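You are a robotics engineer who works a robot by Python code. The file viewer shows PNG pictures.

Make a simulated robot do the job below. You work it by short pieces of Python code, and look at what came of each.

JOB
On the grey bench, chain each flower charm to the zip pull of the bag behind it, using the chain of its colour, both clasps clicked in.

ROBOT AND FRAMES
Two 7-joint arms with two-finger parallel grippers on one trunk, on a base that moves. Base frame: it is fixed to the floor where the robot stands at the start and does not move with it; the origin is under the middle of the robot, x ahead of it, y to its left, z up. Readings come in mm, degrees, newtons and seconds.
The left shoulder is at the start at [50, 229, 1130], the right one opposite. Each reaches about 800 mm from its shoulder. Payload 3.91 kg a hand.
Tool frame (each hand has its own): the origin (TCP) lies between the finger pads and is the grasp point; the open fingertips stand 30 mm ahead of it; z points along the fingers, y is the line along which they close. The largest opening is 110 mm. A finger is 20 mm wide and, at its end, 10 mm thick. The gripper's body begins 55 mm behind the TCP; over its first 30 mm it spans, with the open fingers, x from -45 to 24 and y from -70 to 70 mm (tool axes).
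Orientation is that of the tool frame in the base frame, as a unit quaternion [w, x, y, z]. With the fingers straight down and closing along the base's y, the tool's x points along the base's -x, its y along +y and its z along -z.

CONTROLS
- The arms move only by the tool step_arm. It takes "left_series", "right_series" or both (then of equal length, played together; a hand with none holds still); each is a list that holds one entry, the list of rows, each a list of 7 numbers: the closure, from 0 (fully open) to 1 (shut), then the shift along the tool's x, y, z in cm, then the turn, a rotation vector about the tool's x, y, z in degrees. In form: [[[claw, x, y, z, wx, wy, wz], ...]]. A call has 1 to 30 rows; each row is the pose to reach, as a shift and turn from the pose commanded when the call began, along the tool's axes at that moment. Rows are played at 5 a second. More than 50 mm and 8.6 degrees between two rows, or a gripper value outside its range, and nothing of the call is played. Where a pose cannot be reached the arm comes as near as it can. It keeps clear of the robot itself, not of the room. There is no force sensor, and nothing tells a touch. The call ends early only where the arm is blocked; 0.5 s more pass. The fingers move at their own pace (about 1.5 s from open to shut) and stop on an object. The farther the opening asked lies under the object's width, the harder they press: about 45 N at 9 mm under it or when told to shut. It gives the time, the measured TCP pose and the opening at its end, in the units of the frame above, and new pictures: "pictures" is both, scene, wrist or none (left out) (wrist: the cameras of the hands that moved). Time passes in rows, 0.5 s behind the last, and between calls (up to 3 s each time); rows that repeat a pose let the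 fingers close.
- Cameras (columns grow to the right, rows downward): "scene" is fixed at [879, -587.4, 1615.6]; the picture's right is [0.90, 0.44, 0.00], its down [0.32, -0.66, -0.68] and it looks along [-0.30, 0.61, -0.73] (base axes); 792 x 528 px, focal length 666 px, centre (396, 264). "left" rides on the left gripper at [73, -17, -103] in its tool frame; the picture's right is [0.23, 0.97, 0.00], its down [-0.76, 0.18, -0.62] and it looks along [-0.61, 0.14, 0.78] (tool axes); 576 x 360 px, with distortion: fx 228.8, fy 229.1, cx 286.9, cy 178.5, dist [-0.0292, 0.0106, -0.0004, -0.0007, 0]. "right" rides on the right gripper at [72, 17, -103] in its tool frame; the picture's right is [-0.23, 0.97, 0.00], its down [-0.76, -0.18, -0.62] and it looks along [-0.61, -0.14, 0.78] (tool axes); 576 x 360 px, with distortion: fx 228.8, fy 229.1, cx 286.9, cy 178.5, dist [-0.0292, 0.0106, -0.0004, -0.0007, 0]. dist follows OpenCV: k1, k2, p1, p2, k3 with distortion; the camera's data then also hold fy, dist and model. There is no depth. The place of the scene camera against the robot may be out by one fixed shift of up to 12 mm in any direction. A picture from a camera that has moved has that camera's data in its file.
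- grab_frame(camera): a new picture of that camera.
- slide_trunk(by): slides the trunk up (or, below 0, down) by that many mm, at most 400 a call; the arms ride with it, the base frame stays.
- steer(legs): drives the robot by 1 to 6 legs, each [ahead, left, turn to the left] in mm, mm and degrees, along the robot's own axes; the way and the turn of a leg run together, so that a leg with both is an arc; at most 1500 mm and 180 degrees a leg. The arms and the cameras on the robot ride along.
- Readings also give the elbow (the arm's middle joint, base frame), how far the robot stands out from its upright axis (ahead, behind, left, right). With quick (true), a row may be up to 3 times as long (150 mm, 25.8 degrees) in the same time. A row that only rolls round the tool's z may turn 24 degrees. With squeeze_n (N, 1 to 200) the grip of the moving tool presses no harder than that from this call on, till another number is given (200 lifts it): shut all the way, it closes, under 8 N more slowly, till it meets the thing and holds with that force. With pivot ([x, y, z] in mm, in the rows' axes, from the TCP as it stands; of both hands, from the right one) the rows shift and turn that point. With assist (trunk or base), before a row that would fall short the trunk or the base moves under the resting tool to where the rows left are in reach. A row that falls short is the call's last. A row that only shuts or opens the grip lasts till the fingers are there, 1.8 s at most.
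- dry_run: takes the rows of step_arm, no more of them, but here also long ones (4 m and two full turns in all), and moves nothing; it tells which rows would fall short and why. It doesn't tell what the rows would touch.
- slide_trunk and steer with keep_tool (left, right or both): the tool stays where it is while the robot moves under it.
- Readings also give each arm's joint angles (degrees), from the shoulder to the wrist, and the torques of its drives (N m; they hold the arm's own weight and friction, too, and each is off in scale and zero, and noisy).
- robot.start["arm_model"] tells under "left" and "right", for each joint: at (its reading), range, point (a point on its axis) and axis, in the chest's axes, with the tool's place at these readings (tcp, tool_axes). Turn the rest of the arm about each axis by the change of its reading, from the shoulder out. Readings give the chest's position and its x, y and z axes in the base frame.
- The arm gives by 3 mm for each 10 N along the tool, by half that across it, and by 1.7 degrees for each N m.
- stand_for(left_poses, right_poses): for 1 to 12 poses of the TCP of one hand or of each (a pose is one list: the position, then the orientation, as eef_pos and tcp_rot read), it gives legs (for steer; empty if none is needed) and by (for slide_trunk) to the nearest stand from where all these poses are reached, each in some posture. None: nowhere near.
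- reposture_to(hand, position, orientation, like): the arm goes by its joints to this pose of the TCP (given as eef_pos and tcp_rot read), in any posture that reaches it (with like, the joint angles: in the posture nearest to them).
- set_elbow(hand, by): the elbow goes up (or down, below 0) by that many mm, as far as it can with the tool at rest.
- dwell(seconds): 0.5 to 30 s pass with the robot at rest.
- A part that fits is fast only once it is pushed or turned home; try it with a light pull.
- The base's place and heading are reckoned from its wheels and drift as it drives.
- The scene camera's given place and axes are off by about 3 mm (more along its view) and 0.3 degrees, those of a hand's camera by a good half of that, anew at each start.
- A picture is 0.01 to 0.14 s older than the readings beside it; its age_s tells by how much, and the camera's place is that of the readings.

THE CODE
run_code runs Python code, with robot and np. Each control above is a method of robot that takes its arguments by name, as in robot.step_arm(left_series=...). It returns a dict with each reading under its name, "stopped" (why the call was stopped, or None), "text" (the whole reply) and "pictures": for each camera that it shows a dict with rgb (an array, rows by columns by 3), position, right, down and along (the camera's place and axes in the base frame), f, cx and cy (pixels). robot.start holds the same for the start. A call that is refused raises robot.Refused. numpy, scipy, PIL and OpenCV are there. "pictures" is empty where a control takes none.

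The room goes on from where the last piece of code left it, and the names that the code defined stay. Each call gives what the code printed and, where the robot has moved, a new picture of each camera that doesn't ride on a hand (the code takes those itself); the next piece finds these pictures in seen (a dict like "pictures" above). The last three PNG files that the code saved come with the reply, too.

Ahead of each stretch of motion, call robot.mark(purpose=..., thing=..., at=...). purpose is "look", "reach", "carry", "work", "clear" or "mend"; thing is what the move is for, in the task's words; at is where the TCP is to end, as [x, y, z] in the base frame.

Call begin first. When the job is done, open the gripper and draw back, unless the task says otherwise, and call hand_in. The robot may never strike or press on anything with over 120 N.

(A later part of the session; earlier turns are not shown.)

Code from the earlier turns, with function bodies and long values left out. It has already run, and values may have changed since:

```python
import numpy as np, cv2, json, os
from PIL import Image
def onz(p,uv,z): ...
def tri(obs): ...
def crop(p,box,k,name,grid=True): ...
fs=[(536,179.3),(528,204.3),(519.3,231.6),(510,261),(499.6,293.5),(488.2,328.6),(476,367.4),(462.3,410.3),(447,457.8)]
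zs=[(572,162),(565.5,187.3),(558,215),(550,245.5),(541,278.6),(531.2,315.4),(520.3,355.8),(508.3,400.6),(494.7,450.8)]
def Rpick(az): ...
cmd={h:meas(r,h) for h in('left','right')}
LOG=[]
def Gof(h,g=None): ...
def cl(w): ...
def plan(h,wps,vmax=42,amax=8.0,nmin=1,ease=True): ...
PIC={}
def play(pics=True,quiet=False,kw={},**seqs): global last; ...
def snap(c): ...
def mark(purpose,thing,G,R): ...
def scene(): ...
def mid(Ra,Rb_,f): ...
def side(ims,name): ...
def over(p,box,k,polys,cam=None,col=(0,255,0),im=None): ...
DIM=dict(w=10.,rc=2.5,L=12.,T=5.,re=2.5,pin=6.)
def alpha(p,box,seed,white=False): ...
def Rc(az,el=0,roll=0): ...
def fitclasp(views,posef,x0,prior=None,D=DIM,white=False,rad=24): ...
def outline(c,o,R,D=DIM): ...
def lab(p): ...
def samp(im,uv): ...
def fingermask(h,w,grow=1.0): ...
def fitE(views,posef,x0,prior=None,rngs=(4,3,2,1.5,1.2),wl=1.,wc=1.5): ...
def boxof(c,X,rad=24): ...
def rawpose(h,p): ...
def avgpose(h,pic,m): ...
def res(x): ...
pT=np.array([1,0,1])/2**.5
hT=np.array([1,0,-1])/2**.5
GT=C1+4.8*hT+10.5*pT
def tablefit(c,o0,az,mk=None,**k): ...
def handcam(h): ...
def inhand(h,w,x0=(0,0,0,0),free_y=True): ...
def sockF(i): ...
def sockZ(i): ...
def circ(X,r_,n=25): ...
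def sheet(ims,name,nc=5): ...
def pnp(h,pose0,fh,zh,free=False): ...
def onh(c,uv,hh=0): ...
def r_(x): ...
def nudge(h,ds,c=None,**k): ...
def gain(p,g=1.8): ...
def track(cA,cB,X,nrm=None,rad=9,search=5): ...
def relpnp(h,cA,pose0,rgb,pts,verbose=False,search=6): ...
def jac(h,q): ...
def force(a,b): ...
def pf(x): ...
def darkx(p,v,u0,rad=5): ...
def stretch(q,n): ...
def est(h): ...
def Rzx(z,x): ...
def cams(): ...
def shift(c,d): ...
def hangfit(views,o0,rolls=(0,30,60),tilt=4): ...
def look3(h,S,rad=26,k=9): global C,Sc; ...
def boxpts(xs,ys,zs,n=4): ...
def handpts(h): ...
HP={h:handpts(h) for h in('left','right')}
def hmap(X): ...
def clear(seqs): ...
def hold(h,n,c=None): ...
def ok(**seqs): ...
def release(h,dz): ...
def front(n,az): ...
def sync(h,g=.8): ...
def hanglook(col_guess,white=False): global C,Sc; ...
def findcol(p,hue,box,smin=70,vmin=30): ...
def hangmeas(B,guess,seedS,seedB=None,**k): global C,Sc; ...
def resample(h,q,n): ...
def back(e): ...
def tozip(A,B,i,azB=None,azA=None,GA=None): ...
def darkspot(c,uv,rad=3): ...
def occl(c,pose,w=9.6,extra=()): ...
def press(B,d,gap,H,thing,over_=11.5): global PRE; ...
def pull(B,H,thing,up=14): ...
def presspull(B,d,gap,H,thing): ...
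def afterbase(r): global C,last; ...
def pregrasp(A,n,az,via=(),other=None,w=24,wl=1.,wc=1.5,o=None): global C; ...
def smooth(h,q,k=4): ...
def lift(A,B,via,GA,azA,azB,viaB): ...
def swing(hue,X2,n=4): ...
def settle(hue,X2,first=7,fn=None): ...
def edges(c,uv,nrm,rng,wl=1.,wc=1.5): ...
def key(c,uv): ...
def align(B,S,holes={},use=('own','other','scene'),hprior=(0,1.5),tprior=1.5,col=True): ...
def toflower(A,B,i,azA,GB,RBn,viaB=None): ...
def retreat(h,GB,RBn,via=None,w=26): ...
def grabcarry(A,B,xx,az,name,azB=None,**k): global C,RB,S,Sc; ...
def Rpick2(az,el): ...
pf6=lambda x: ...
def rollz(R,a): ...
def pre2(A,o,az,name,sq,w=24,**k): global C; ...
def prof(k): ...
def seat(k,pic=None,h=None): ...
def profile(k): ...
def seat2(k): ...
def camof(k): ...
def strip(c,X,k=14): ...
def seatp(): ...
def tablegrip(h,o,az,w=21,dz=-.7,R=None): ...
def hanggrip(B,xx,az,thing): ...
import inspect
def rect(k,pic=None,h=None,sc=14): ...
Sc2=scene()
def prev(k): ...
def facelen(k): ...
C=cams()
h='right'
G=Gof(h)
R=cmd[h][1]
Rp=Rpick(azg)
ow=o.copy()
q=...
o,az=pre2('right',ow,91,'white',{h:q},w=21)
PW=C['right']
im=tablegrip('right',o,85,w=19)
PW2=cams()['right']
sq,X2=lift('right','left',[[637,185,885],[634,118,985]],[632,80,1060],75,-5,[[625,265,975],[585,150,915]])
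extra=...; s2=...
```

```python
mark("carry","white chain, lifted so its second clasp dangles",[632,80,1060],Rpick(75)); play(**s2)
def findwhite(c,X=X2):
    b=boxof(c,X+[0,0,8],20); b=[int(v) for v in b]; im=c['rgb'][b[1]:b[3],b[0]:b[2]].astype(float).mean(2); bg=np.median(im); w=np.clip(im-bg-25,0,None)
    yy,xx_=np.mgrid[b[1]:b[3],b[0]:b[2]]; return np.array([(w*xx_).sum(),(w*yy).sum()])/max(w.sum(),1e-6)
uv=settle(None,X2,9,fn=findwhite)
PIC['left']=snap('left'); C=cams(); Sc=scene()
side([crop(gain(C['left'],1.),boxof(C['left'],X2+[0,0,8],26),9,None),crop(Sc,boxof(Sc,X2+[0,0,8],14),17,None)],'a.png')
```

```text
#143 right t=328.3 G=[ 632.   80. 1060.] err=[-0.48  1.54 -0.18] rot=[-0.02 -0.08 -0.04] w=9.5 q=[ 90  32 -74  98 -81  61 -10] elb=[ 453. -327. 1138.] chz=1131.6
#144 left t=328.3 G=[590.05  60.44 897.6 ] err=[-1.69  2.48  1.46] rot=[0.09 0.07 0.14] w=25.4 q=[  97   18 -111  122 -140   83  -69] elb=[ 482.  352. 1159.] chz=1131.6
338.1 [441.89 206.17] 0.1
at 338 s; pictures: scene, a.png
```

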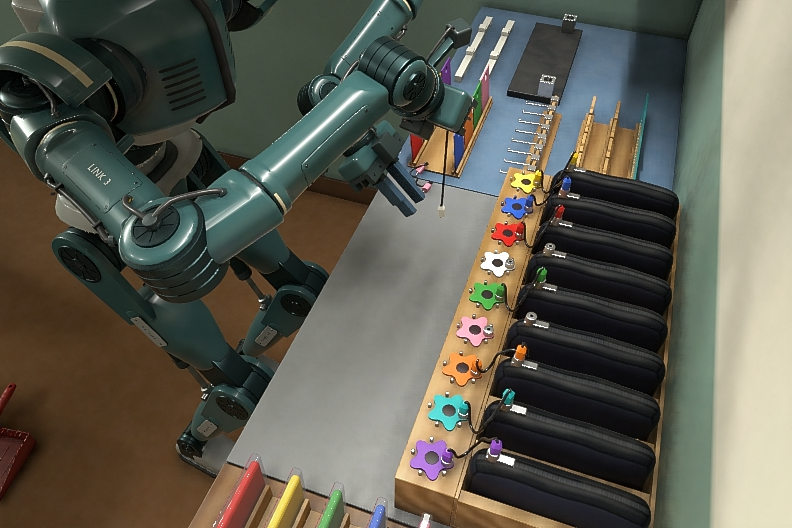

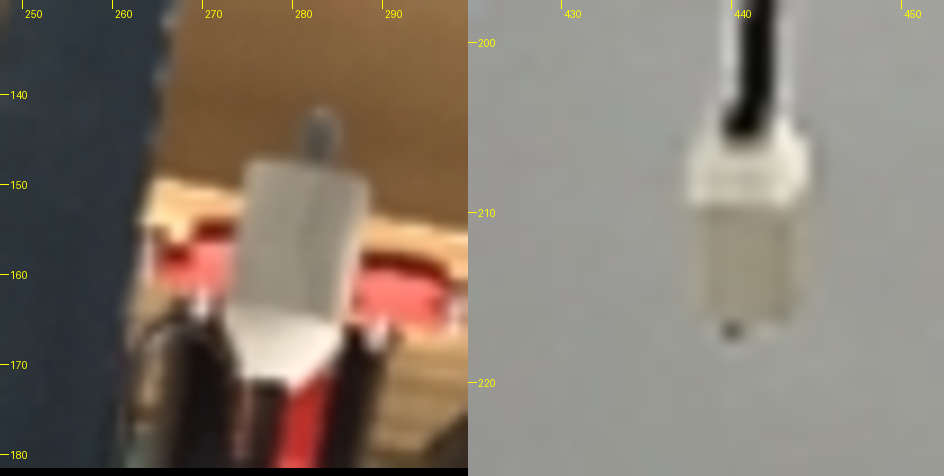

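```python
xx=hangmeas('left',X2+[0,0,8],(441,210.5),seedB=(280,159))
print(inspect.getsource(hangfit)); print(DIM)
```

```text
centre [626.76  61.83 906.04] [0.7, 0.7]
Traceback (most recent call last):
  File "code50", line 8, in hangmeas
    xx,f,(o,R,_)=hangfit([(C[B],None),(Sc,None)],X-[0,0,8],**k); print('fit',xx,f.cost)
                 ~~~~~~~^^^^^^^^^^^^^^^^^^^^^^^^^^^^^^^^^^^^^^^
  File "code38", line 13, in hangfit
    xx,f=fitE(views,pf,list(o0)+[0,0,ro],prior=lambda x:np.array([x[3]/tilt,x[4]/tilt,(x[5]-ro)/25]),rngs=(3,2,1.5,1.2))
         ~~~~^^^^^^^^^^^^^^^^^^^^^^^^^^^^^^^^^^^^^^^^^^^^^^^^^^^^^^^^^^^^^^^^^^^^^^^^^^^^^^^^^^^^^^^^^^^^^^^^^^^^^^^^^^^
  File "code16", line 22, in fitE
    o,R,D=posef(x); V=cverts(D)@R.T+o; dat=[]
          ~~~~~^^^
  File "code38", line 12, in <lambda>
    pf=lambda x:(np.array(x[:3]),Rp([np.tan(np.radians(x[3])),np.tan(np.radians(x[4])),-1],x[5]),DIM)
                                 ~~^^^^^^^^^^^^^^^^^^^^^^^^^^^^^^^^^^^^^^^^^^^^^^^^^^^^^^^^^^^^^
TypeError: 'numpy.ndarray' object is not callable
at 338 s; pictures: none, as the robot has not moved
```

```python
import linecache,re
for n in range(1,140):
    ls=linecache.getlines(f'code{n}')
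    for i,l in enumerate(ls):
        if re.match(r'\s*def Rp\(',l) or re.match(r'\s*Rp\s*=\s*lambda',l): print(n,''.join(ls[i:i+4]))
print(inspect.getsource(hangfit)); print(DIM)
# any other helper names overwritten?
names=set()
for n in range(1,140):
    for l in linecache.getlines(f'code{n}'):
        m=re.match(r'def (\w+)\(',l)
        if m: names.add(m.group(1))
print([k for k in names if not callable(globals().get(k))])
```

```text
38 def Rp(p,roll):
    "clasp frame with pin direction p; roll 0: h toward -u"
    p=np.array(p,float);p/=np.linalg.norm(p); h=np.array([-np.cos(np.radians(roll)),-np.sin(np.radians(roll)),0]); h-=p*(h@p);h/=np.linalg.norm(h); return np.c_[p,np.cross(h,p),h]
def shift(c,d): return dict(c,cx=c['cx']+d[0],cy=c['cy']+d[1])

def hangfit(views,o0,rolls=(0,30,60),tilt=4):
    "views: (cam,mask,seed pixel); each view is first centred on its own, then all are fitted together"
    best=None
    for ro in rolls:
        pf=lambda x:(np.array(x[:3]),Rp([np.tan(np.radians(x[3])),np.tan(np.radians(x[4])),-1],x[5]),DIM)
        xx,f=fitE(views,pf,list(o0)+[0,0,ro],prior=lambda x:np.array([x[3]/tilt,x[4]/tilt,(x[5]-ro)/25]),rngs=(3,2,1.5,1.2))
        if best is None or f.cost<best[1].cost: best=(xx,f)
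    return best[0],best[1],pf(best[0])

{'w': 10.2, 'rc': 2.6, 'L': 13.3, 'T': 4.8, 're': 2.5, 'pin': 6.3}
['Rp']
at 338 s; pictures: none, as the robot has not moved
```

```python
def Rp(p,roll):
    "clasp frame with pin direction p; roll 0: h toward -u"
    p=np.array(p,float);p/=np.linalg.norm(p); h=np.array([-np.cos(np.radians(roll)),-np.sin(np.radians(roll)),0]); h-=p*(h@p);h/=np.linalg.norm(h); return np.c_[p,np.cross(h,p),h]
xx=hangmeas('left',X2+[0,0,8],(441,210.5),seedB=(280,159))
o=np.array(xx[:3]); ims=[]
def edgesv(c,o,R):
    a=DIM['w']/2; r=DIM['rc']; out=[]
    for sy in(-1,1):
        for sz in(-1,1):
            k=a-r+r*.707; P=np.array([[0,sy*k,sz*k],[-DIM['L'],sy*k,sz*k]])@R.T+o; out.append(P)
    return out
for roll in (0,20,40,60):
    R=Rp([np.tan(np.radians(xx[3])),np.tan(np.radians(xx[4])),-1],roll)
    ims+= [over(gain(C['left'],1.2),boxof(C['left'],o+[0,0,8]),9,outline(C['left'],o,R)+edgesv(C['left'],o,R))]
side(ims,'b.png')
```

```text
centre [626.76  61.83 906.04] [0.7, 0.7]
fit [626.41  62.6  898.86   2.04   1.13  22.86] 19.69653854204762
at 338 s; pictures: a.png, b.png
```

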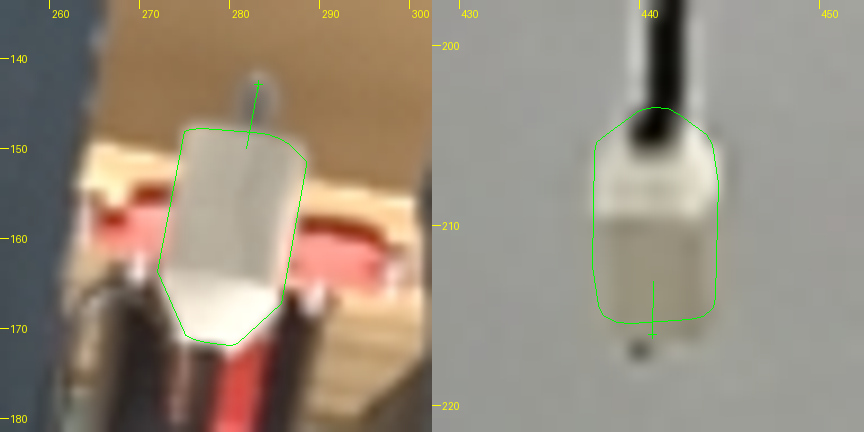

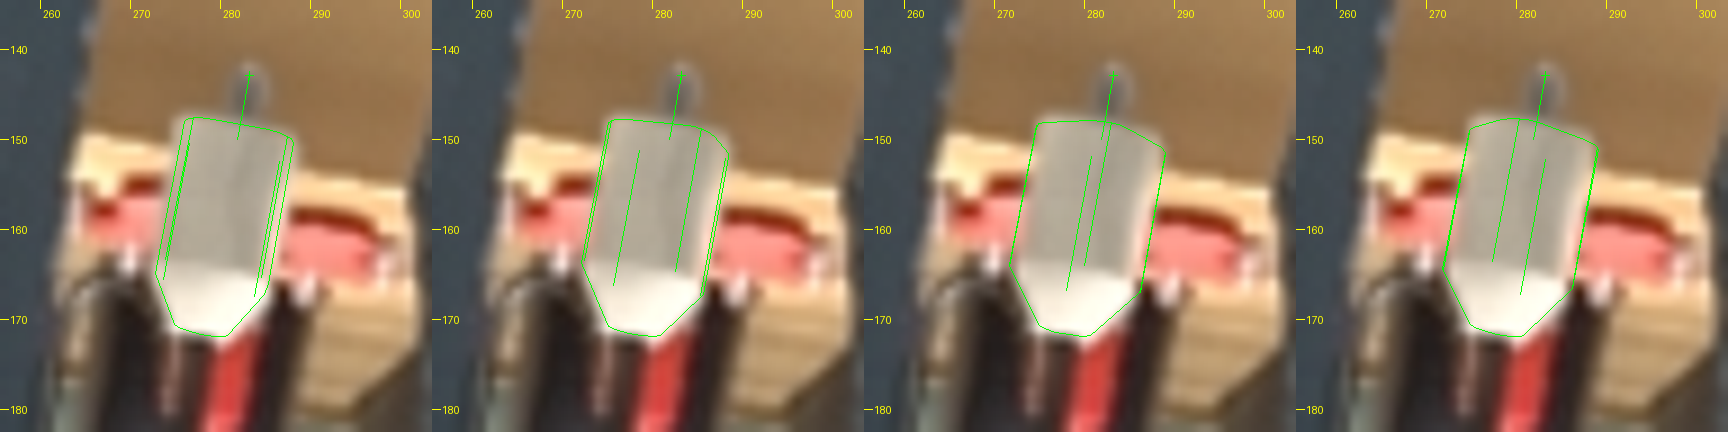

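```python
d,gap,H=grabcarry('right','left',xx,18,'white',azB=-14,col=False,hprior=(.7,1.))
```

```text
{'left': 7} every row is in reach {'left': (111, 0), 'hands': (49, 4)}
#145 left t=339.8 G=[626.35  62.52 900.3 ] err=[ 0.2  -1.59 -0.34] rot=[-0.02  0.21 -0.  ] w=10.0 q=[  94    8 -107  105 -130   95  -61] elb=[ 491.  302. 1142.] chz=1131.6
in hand [1.64 0.09 0.63 1.06] 5.533423318543918
span [133. 119. 108. 101.  96.  91.  89.  90.  97. 106. 109.]
{'right': 11, 'left': 11} every row is in reach {'left': (15, 10), 'right': (83, 10), 'hands': (19, 7)}
at 340 s; pictures: scene, a.png, b.png
```

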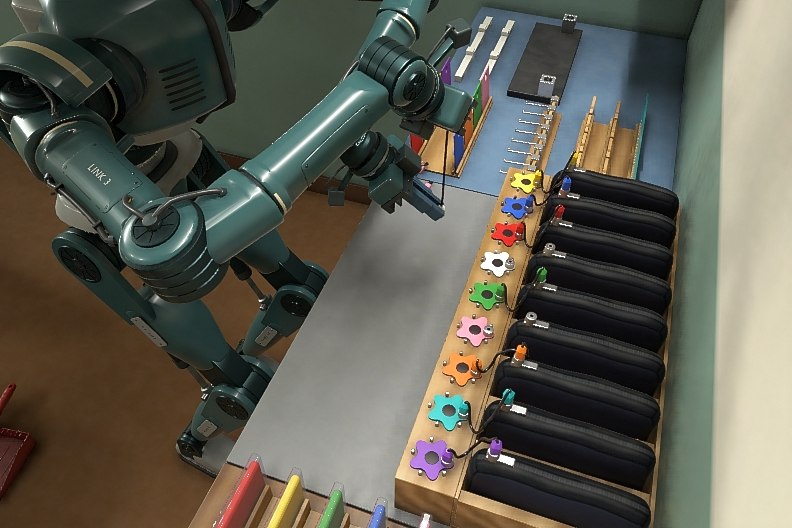

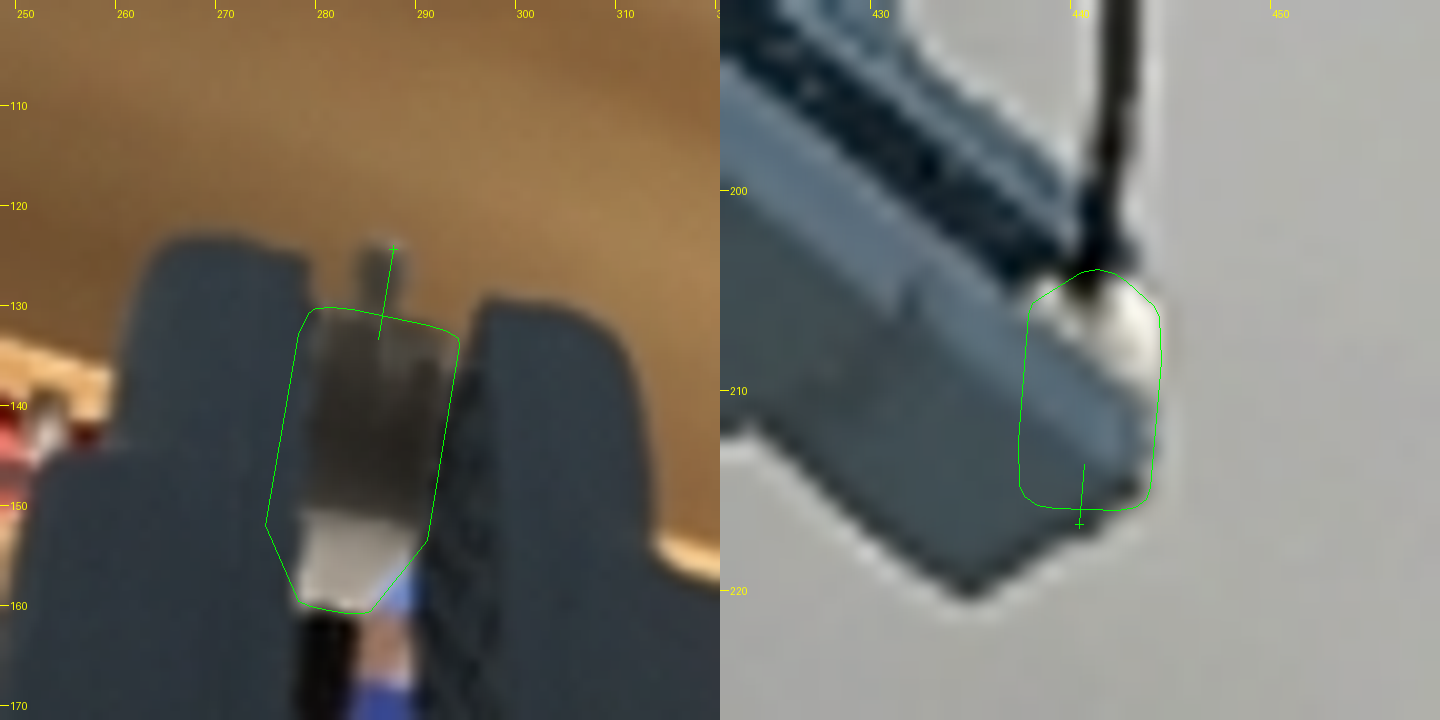

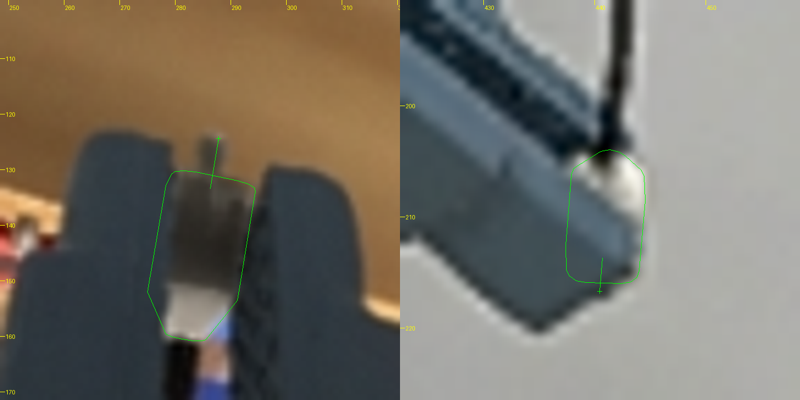

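```python
sq,S,RB=tozip('right','left',3,azB=-20,GA=sockZ(3)+[-30,-86,68])
if ok(**sq):
    mark("carry","white clasp to the zip pull",S,RB); play(**sq); C=cams(); Sc=scene(); d,gap,H=align('left',S,holes={'scene':zs[3]},tprior=1,col=False,hprior=(.5,1))
```

```text
span [133. 119. 109. 102.  98.  94.  92.  94. 102. 111. 115.]
{'right': 11, 'left': 11} every row is in reach {'left': (15, 10), 'right': (86, 10), 'hands': (26, 5)}
#146 right t=342.5 G=[ 770.29  -88.52 1015.7 ] err=[-0.7   0.94  1.32] rot=[-0.09  0.31  0.26] w=9.5 q=[ 84  35 -69  63 -71  71 -46] elb=[ 444. -344. 1112.] chz=1131.6
#147 left t=342.5 G=[800.29  -2.52 961.9 ] err=[-0.75 -0.67 -0.04] rot=[-0.25 -0.18  0.23] w=10.0 q=[  96    8 -102   71 -118   51 -122] elb=[ 493.  305. 1163.] chz=1131.6
holes {'own': array([291.63, 118.66]), 'other': array([284.3 ,  68.97]), 'scene': array([550. , 245.5])} H-S [ 0.7   0.73 -0.27]
fit p,y,h,tilt [ 0.38  0.19  0.28 -0.23 -0.  ] sd [0.1  0.1  0.17 0.86] ball-hole [-1.69 -1.5   6.13] face gap 11.3
at 343 s; pictures: scene, a.png
```

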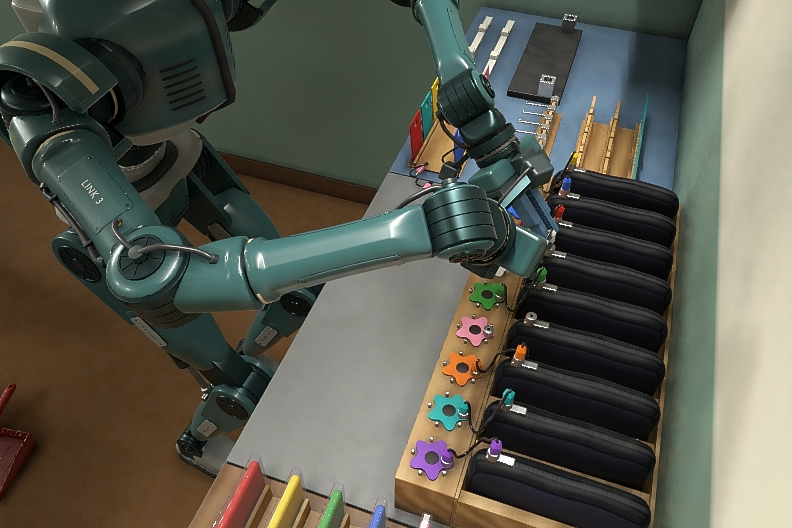

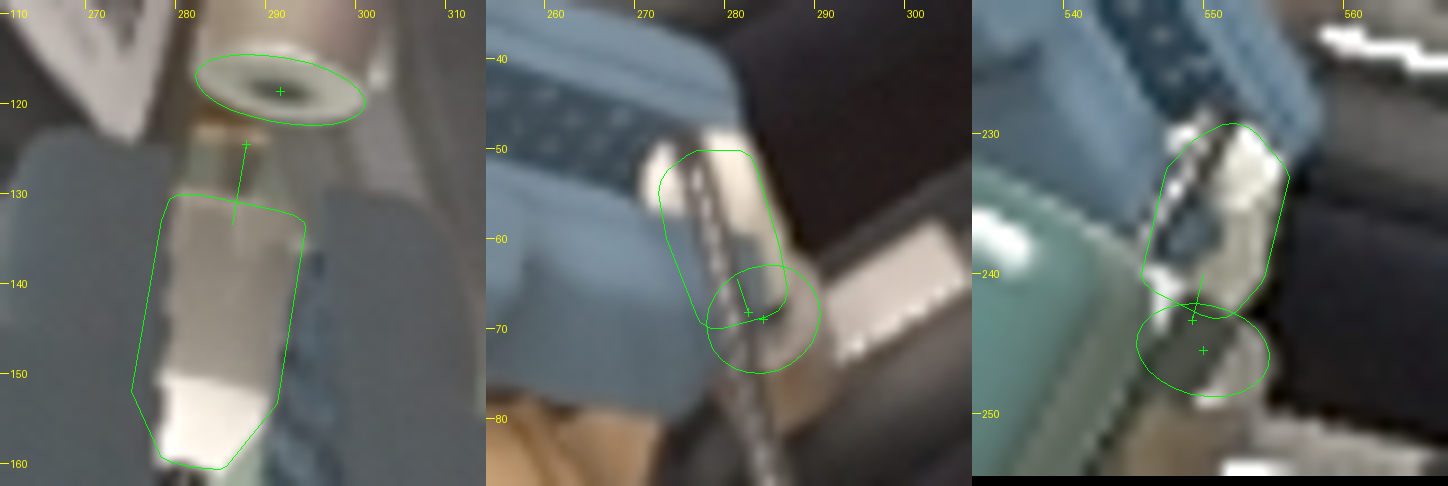

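```python
k0=len(LOG)-1; e=presspull('left',d+[.15,0,0],gap,H,"white clasp into the zip pull"); seatp(); print(facelen(k0))
side([rect(k) for k in(k0,len(LOG)-2,len(LOG)-1,32)],'b.png')
```

```text
#148 left t=345.1 G=[802.13  -1.02 939.07] err=[-0.11 -0.85  9.79] rot=[-0.68 -1.34  0.29] w=10.0 q=[  95    9 -103   71 -121   49 -120] elb=[ 491.  303. 1153.] chz=1131.5
force [-3.33  1.57 20.42] face-hole [ 1.86 -0.1  -0.5 ]
#149 left t=346.2 G=[802.13  -1.02 953.07] err=[-0.39  0.19 -1.11] rot=[-0.11 -0.05  0.28] w=10.0 q=[  95    8 -103   70 -118   50 -122] elb=[ 492.  303. 1156.] chz=1132.1
force [ 1.71 -0.04 -1.39] face-hole [1.53 0.78 2.52]
seat [(2.44, -11.29, 13.73), (2.62, -11.31, 13.93)]
13.76
at 346 s; pictures: scene, a.png, b.png
```

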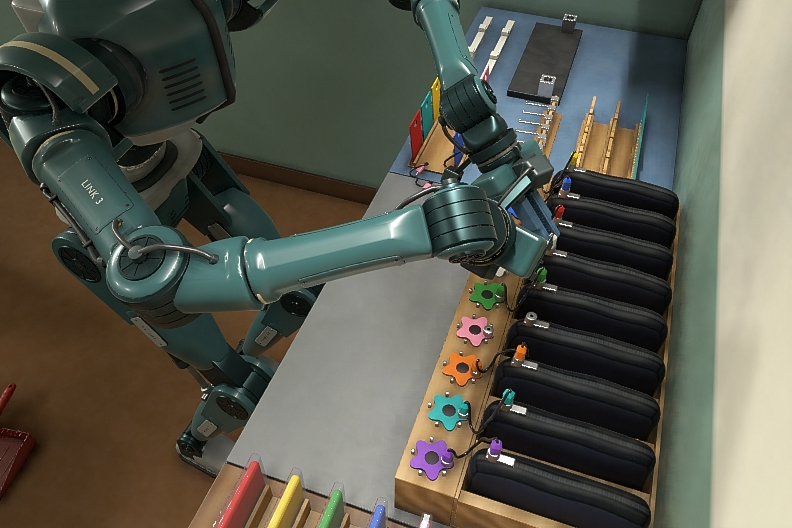

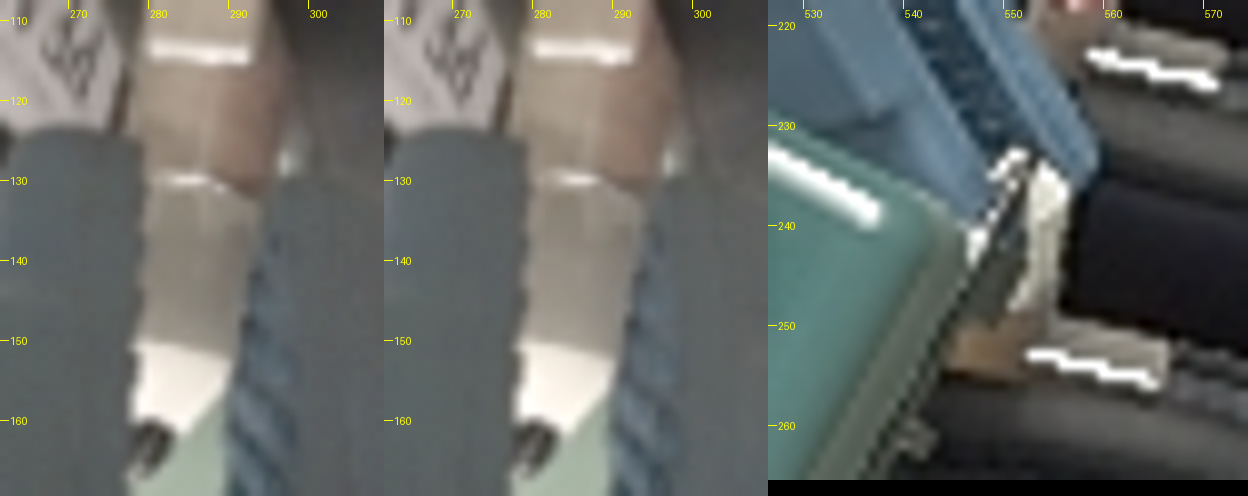

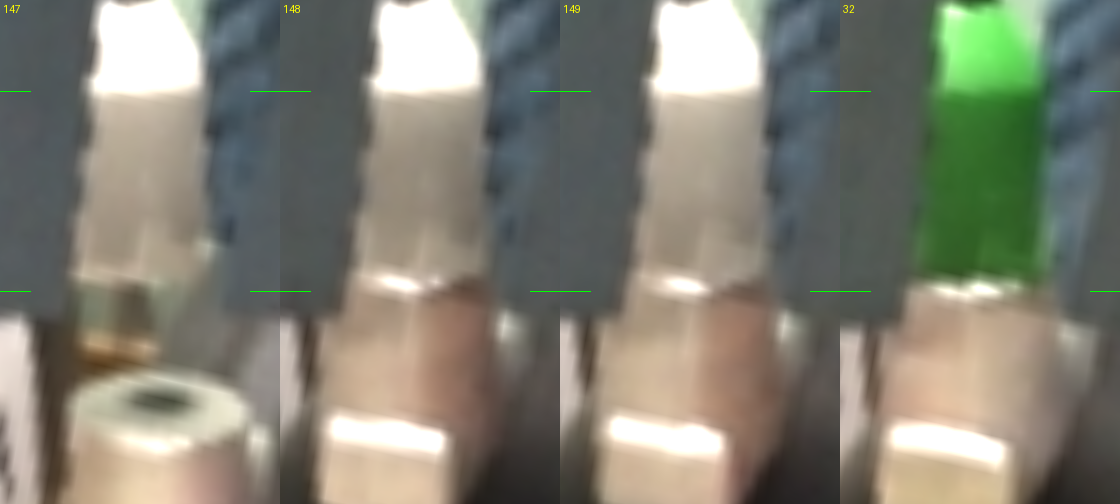

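```python
print(GT,pT,hT,HP['left'][:,2].max())
for k in(80,81,99,100): print(k,np.round(LOG[k]['cmd'][1],2).T.tolist(),LOG[k]['cmd'][0])
Sp=Sc2
side([crop(gain(PW,1.2),(170,130,220,195),11,None),crop(gain(PW2,1.2),(150,125,200,190),11,None),crop(gain(Sp,1.2),(410,175,440,200),22,None)],'a.png')
side([crop(gain(PW,1.3),(0,0,260,180),3,None),crop(gain(Sp,1.3),(400,90,480,195),6,None)],'b.png')
```

```text
[ 0.82  0.   34.03] [0.71 0.   0.71] [ 0.71  0.   -0.71] 5.0
80 [[0.0, 1.0, 0.0], [0.98, -0.0, 0.17], [0.17, 0.0, -0.98]] [664.31 -70.35 835.41]
81 [[0.0, 1.0, 0.0], [0.98, -0.0, 0.17], [0.17, 0.0, -0.98]] [624.31 -80.35 835.41]
99 [[-0.96, 0.19, -0.21], [0.19, 0.98, -0.0], [0.2, -0.04, -0.98]] [623.82 148.91 836.52]
100 [[-0.09, 1.0, 0.0], [1.0, 0.09, 0.0], [0.0, 0.0, -1.0]] [595.33  99.65 835.33]
at 346 s; pictures: a.png, b.png
```

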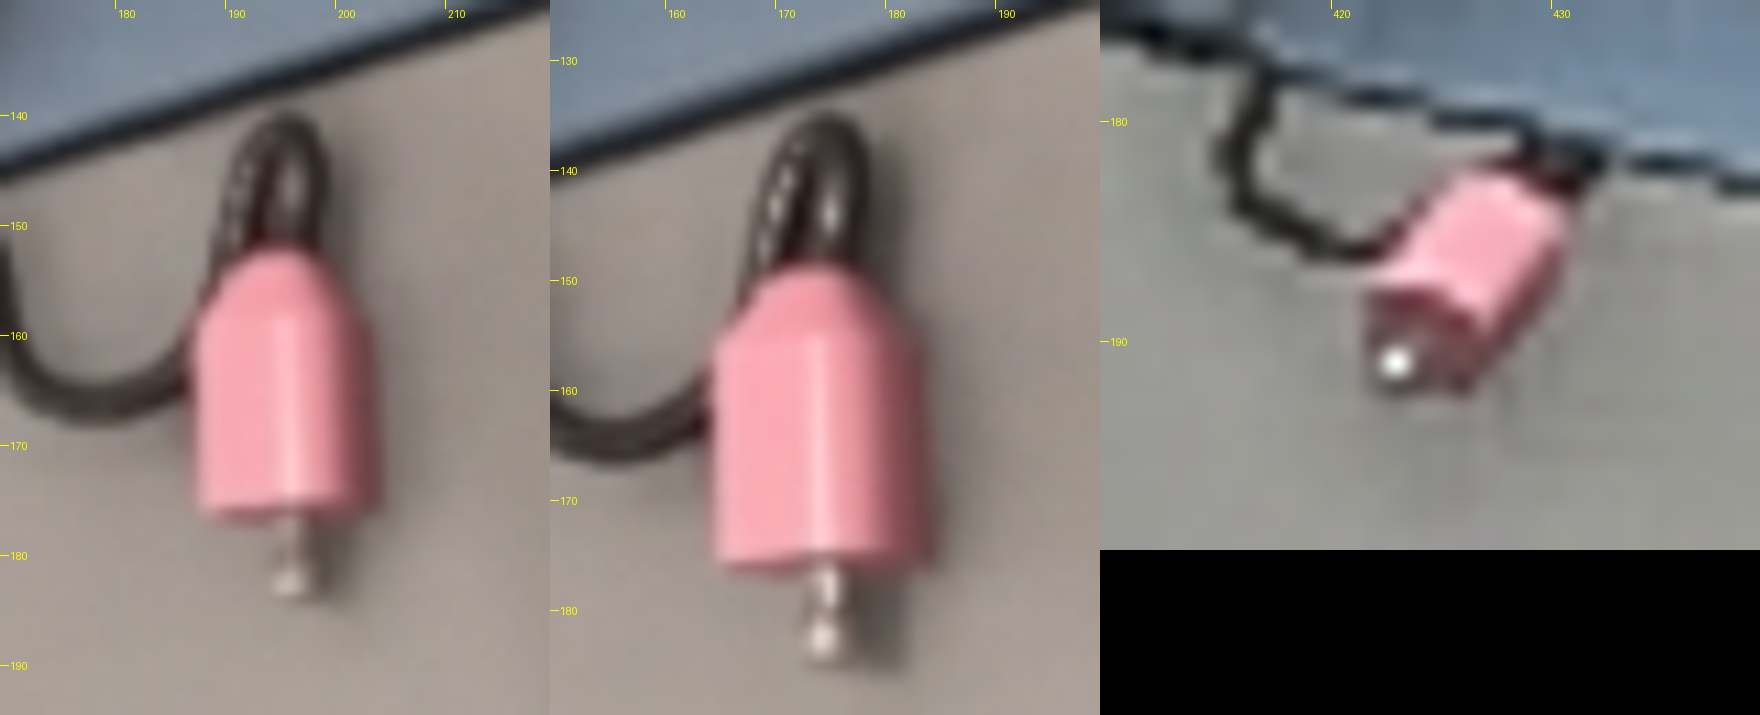

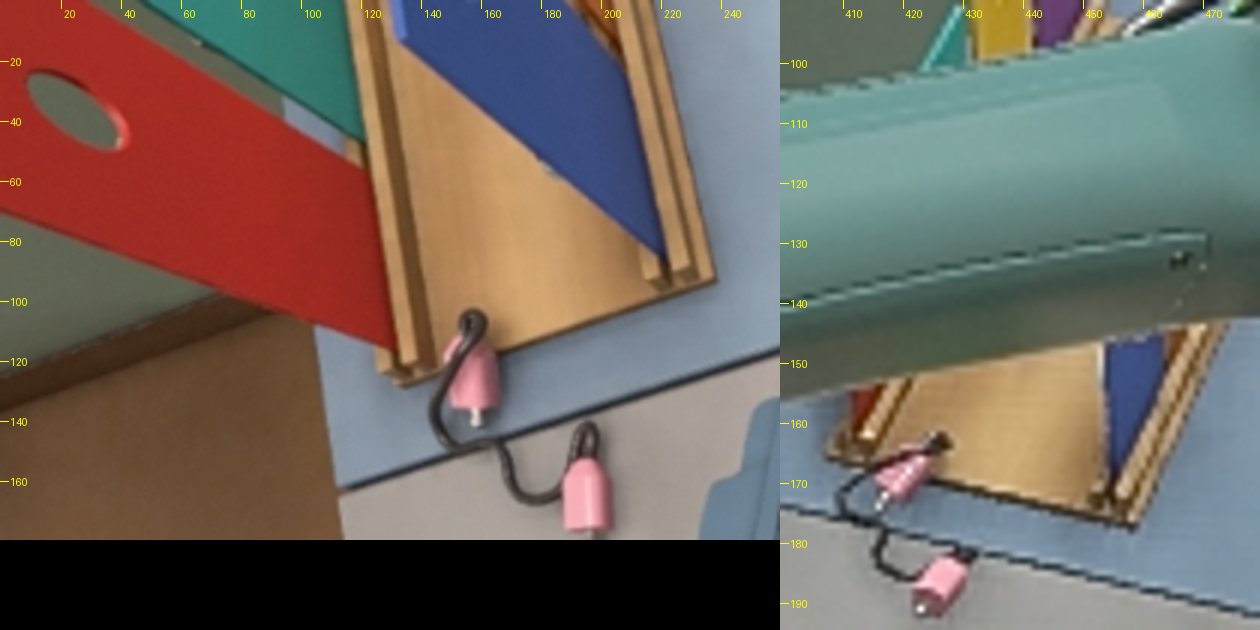

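```python
pf=lambda x:(np.array(x[:3]),Rc(x[3],x[4],x[5]),DIM)
X,e=tri([(PW,(195.6,182.5)),(PW2,(174.3,182.5)),(Sp,(422.9,191))]); print('ball',X,e)
xx,f=fitE([(PW,None),(PW2,None),(Sp,None)],pf,[X[0]-.5,X[1]+5,807,-80,0,0],prior=lambda x:np.array([(x[2]-806.9)/1,x[4]/5,x[5]/8])); print(xx,f.cost); pinkA=xx.copy()
o,R,_=pf(xx); side([over(c,boxof(c,o+[0,8,0],r),s_,outline(c,o,R)) for c,r,s_ in((PW,30,9),(PW2,30,9),(Sp,12,22))],'a.png')
for uv in[(195.5,141.5),(191,150),(186,163),(178,166),(170,162),(167.5,152),(163,147),(152,148.5),(145,140)]: print(uv,onz(PW,uv,803.4))
print('B ball',tri([(PW,(158.3,140)),(Sp,(416,173.6))]))
print('red foot',onz(PW,(130,115),808),'blue foot',onz(PW,(221,86),808),'tray corners',onz(PW,(133,128),804),onz(PW,(238,92),804))
print('blue top',tri([(PW,(133,13)),(Sc2,(454.5,133))]))
S0=scene(); crop(gain(S0,1.2),(400,40,500,195),5,'b.png')
```

```text
ball [554.88 208.06 805.85] [0.2, 0.2, 0.0]
[ 554.    214.44  804.62 -103.79   -3.64  -30.83] 38.05618569176326
(195.5, 141.5) [560.45 242.55 803.4 ]
(191, 150) [554.97 236.55 803.4 ]
(186, 163) [548.26 226.91 803.4 ]
(178, 166) [540.54 226.45 803.4 ]
(170, 162) [533.89 231.95 803.4 ]
(167.5, 152) [533.23 241.23 803.4 ]
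(163, 147) [529.85 246.84 803.4 ]
(152, 148.5) [519.16 248.67 803.4 ]
(145, 140) [513.75 258.31 803.4 ]
B ball (array([526.74, 254.24, 803.5 ]), [0.1, 0.1])
red foot [506.72 282.94 808.  ] blue foot [594.53 280.16 808.  ] tray corners [504.29 272.62 804.  ] [606.44 272.54 804.  ]
blue top (array([589.8 , 272.88, 896.08]), [2.1, 2.1])
at 346 s; pictures: a.png, b.png
```

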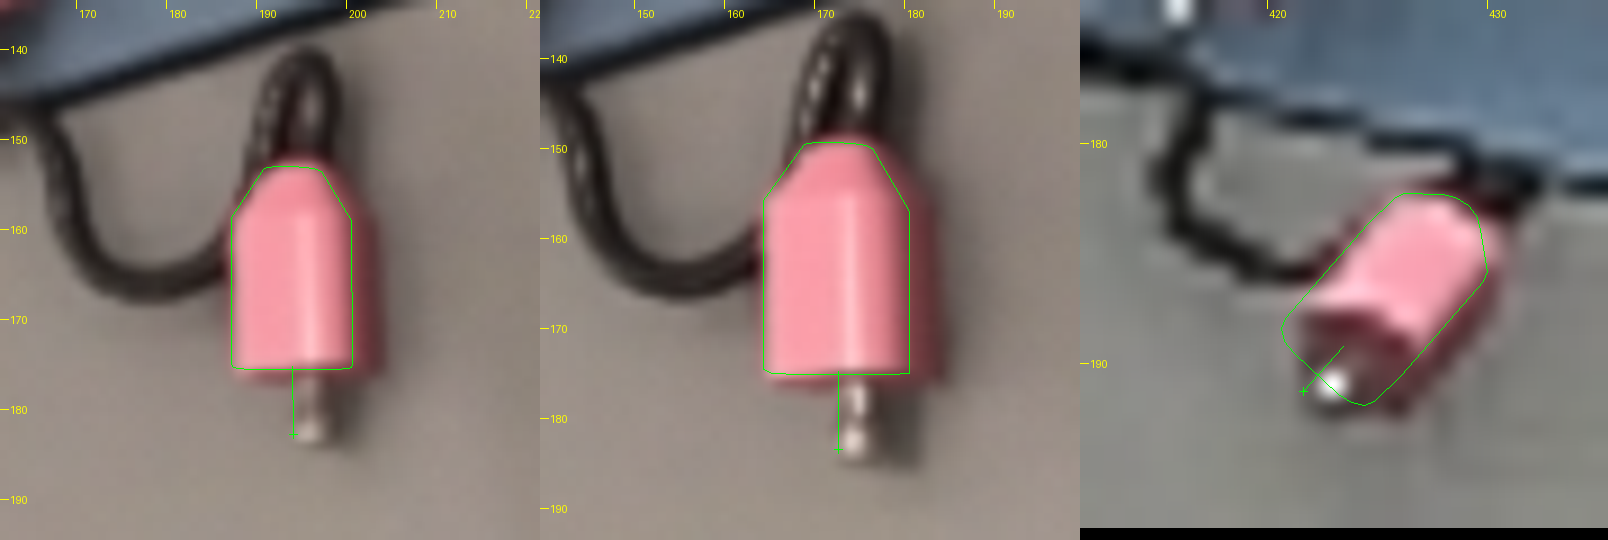

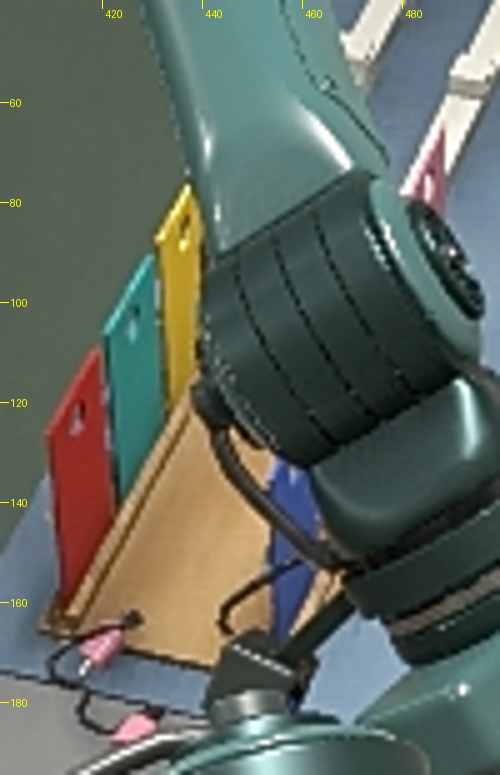

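```python
mark("clear","white clasp on the zip pull",H+[0,0,2],cmd['left'][1]); release('left',-2.5); PIC['left']=snap('left'); LOG[-1]['pic']=PIC['left']
pA=Rc(-101)[:,0]; RV=Rzx([0,0,-1]-np.tan(np.radians(6))*pA,pA); print(RV.T)
GP=np.array([555.,208,850])
sq,S,RA=toflower('right','left',3,-5,GP,RV,viaB=np.array([690,85,985.]))
G=Gof('left');R=cmd['left'][1]
sq['left']=plan('left',[(G-R[:,2]*20+[0,0,1],R,cl(21)),(np.array([700,75,985.]),mid(R,RV,.2),cl(22)),(np.array([590,180,930.]),mid(R,RV,.8),cl(22)),(GP,RV,cl(22))],vmax=32)
print(ok(**sq)); print([round((X[:,2]-hmap(X)).min()) for X in [HP['left']@R_.T+p for p,R_,c in sq['left']]])
for k in range(103,109): print(k,LOG[k]['h'],LOG[k]['cmd'][0]+LOG[k]['cmd'][1]@GT,LOG[k]['q'])
```

```text
[[-0.19 -0.98 -0.1 ]
 [-0.98  0.19  0.  ]
 [ 0.02  0.1  -0.99]]
span 119.5175462271618
{'right': 21, 'left': 17} every row is in reach {'left': (52, 0), 'right': (23, 19), 'hands': (32, 18)}
True
[52, 63, 101, 118, 198, 197, 195, 191, 186, 179, 171, 162, 152, 132, 105, 84, 76]
103 left [596.22  92.07 806.4 ] [76.7, 43.3, -102.9, 96.9, -66.2, 33.6, -52.3]
104 left [ 630.   55. 1060.] [106.4, 39.8, -96.1, 100.6, -63.5, 48.7, -18.9]
105 right [588.05  74.56 897.6 ] [108.8, 3.3, -121.0, 116.5, -131.2, 73.1, -57.9]
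106 right [625.34  75.83 898.74] [111.9, 13.3, -127.5, 114.6, -140.4, 47.6, -76.0]
107 left [ 768.67  208.64 1012.4 ] [94.7, 40.5, -91.2, 64.7, -53.0, 62.7, -53.0]
108 right [800.67 128.64 961.9 ] [107.5, -4.0, -122.2, 64.3, -102.3, 42.5, -111.7]
at 347 s; pictures: scene
```

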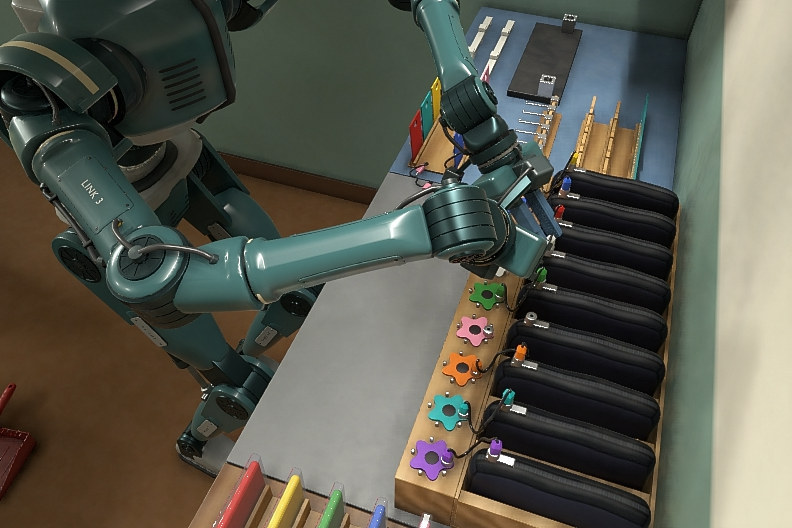

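```python
mark("carry","white clasp to the white flower",S,RA); play(**sq); C=cams(); Sc=scene()
d,gap,H=align('right',S,use=('own','scene'),holes={'scene':fs[3]},hprior=(1,1),tprior=.5,col=False)
crop(gain(C['left'],1.2),(220,70,350,200),6,'b.png')
```

```text
#151 right t=351.8 G=[750.69  -2.32 912.3 ] err=[ 1.44 -1.69  0.26] rot=[-0.19 -0.01 -0.1 ] w=9.5 q=[  94   17 -107   90 -133   70  -89] elb=[ 482. -257. 1151.] chz=1133.2
#152 left t=351.8 G=[555. 208. 850.] err=[ 1.71 -0.33 -1.33] rot=[-0.29 -0.31  0.08] w=21.4 q=[  88   40 -100  110  -98   85  -30] elb=[ 435.  457. 1125.] chz=1133.2
holes {'own': array([285.14, 114.25]), 'scene': array([510., 261.])} H-S [-0.19 -0.01 -0.54]
fit p,y,h,tilt [-0.24  0.14  2.36 -0.13 -0.12] sd [0.12 0.09 0.33 0.52] ball-hole [-0.42 -1.97  8.04] face gap 13.2
at 352 s; pictures: scene, a.png, b.png
```

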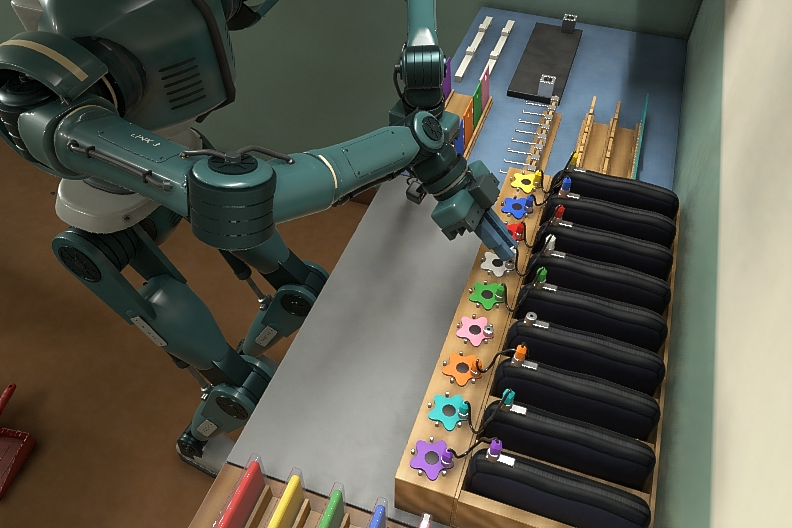

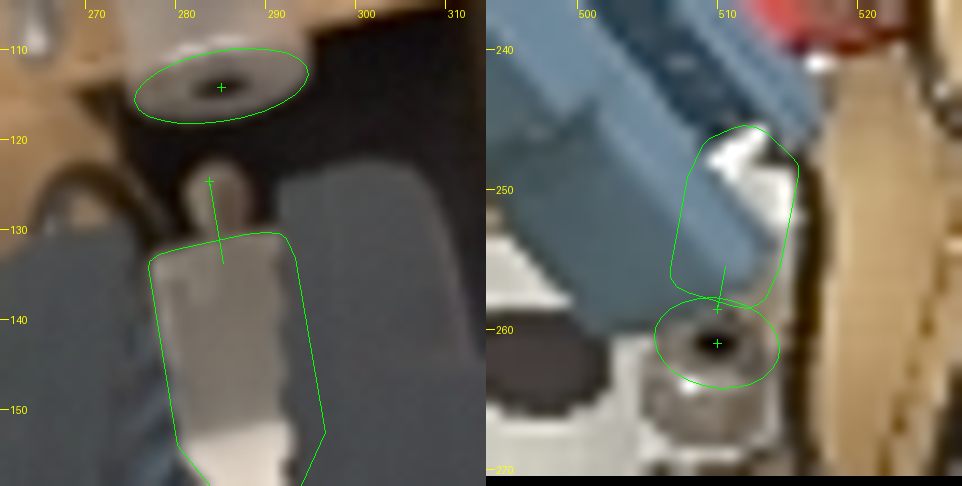

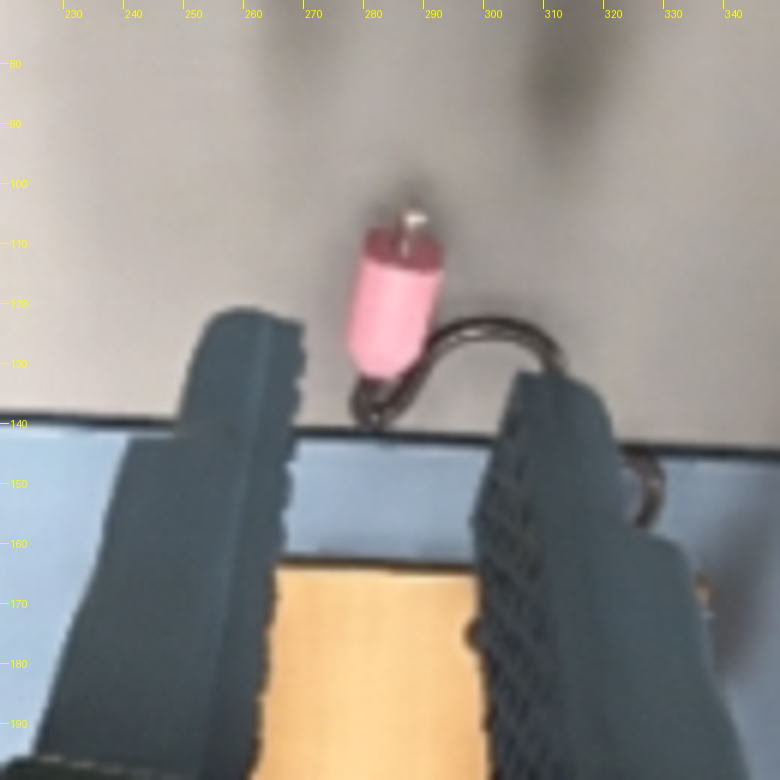

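```python
PL=C['left']; k0=151; e=presspull('right',d+[0,-.35,0],gap,H,"white clasp into the flower"); seatp(); print(facelen(k0))
side([rect(k) for k in(k0,len(LOG)-2,len(LOG)-1,138)],'b.png')
```

```text
#153 right t=353.3 G=[751.11  -0.7  887.56] err=[ 0.57 -1.14 11.3 ] rot=[-0.24 -1.29 -0.31] w=9.5 q=[  92   17 -108   89 -136   69  -86] elb=[ 483. -252. 1141.] chz=1134.4
force [-3.76 -2.52 18.68] face-hole [1.4  0.59 0.84]
#154 right t=354.4 G=[751.11  -0.7  901.56] err=[0.4  0.89 0.3 ] rot=[-0.04 -0.02 -0.16] w=9.5 q=[  93   17 -107   89 -134   69  -88] elb=[ 484. -253. 1145.] chz=1134.0
force [ 0.23 -0.47 -1.15] face-hole [1.14 1.57 2.49]
seat [(2.19, -12.14, 14.33), (2.33, -12.14, 14.46)]
14.0
at 354 s; pictures: scene, a.png, b.png
```

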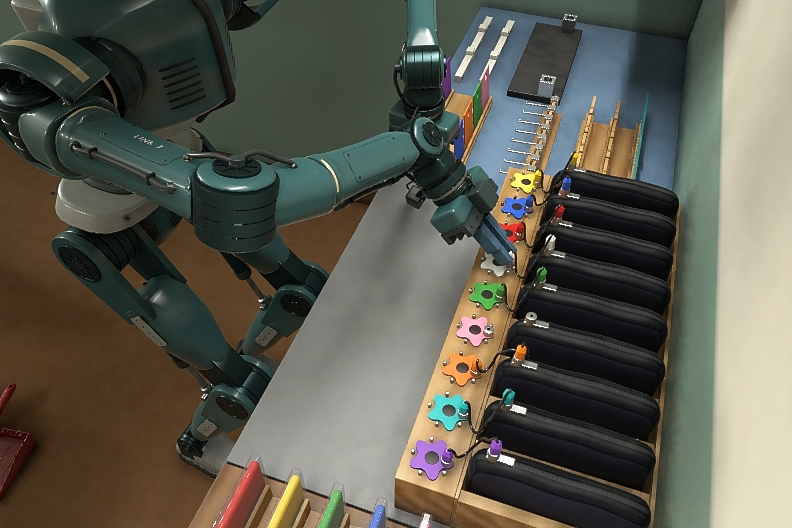

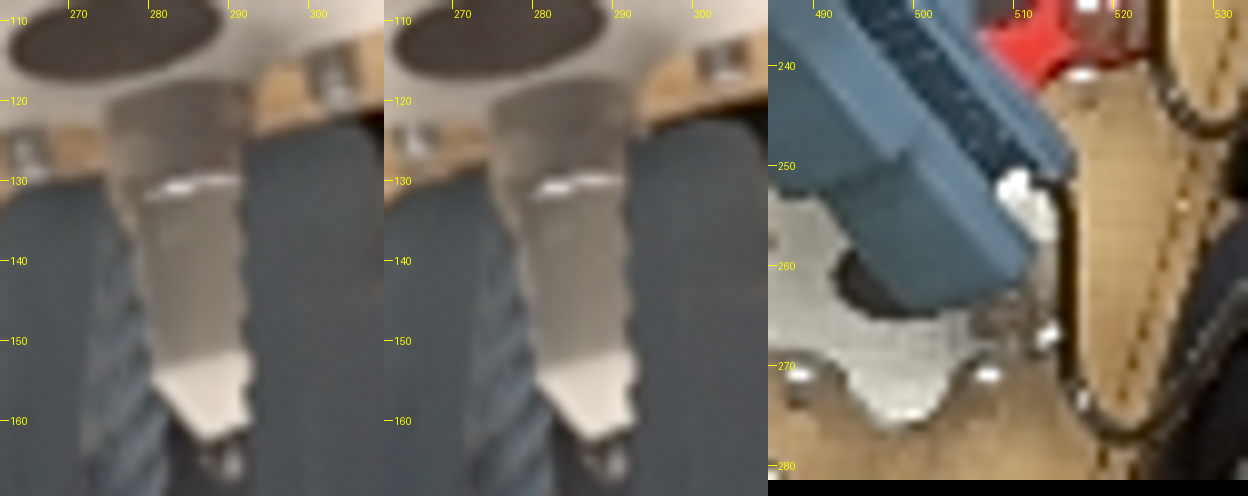

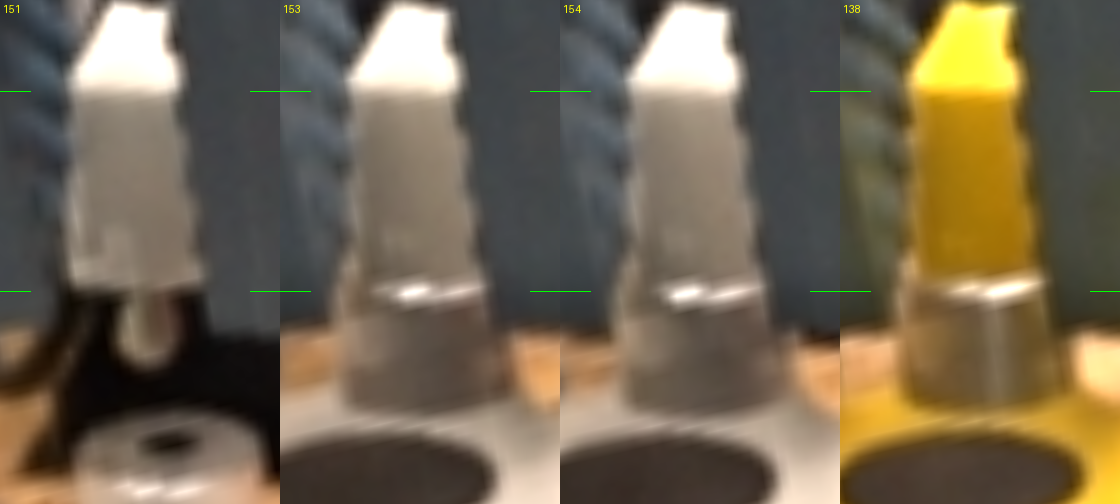

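```python
mark("clear","white clasp on the flower",H+[0,0,2],cmd['right'][1]); release('right',-2.5); PIC['right']=snap('right'); LOG[-1]['pic']=PIC['right']
PIC['left']=snap('left'); C=cams()
o,az,cost=tablefit(C['left'],[556.1,213.3],-103.8,None); print(o,az,cost)
over(C['left'],boxof(C['left'],o-5*Rc(az)[:,0],30),8,outline(C['left'],o,Rc(az))).save('a.png')
for uv in[(281,139),(288,132),(292,127),(300,124),(308,125.5),(312,130)]: print(uv,onz(C['left'],uv,803.4))
```

```text
[557.68 216.51 806.9 ] -101.83886355988983 17.212991941819684
(281, 139) [561.49 241.04 803.4 ]
(288, 132) [555.4  233.27 803.4 ]
(292, 127) [552.11 228.   803.4 ]
(300, 124) [545.36 224.66 803.4 ]
(308, 125.5) [538.33 225.76 803.4 ]
(312, 130) [534.37 230.06 803.4 ]
at 355 s; pictures: scene, a.png
```

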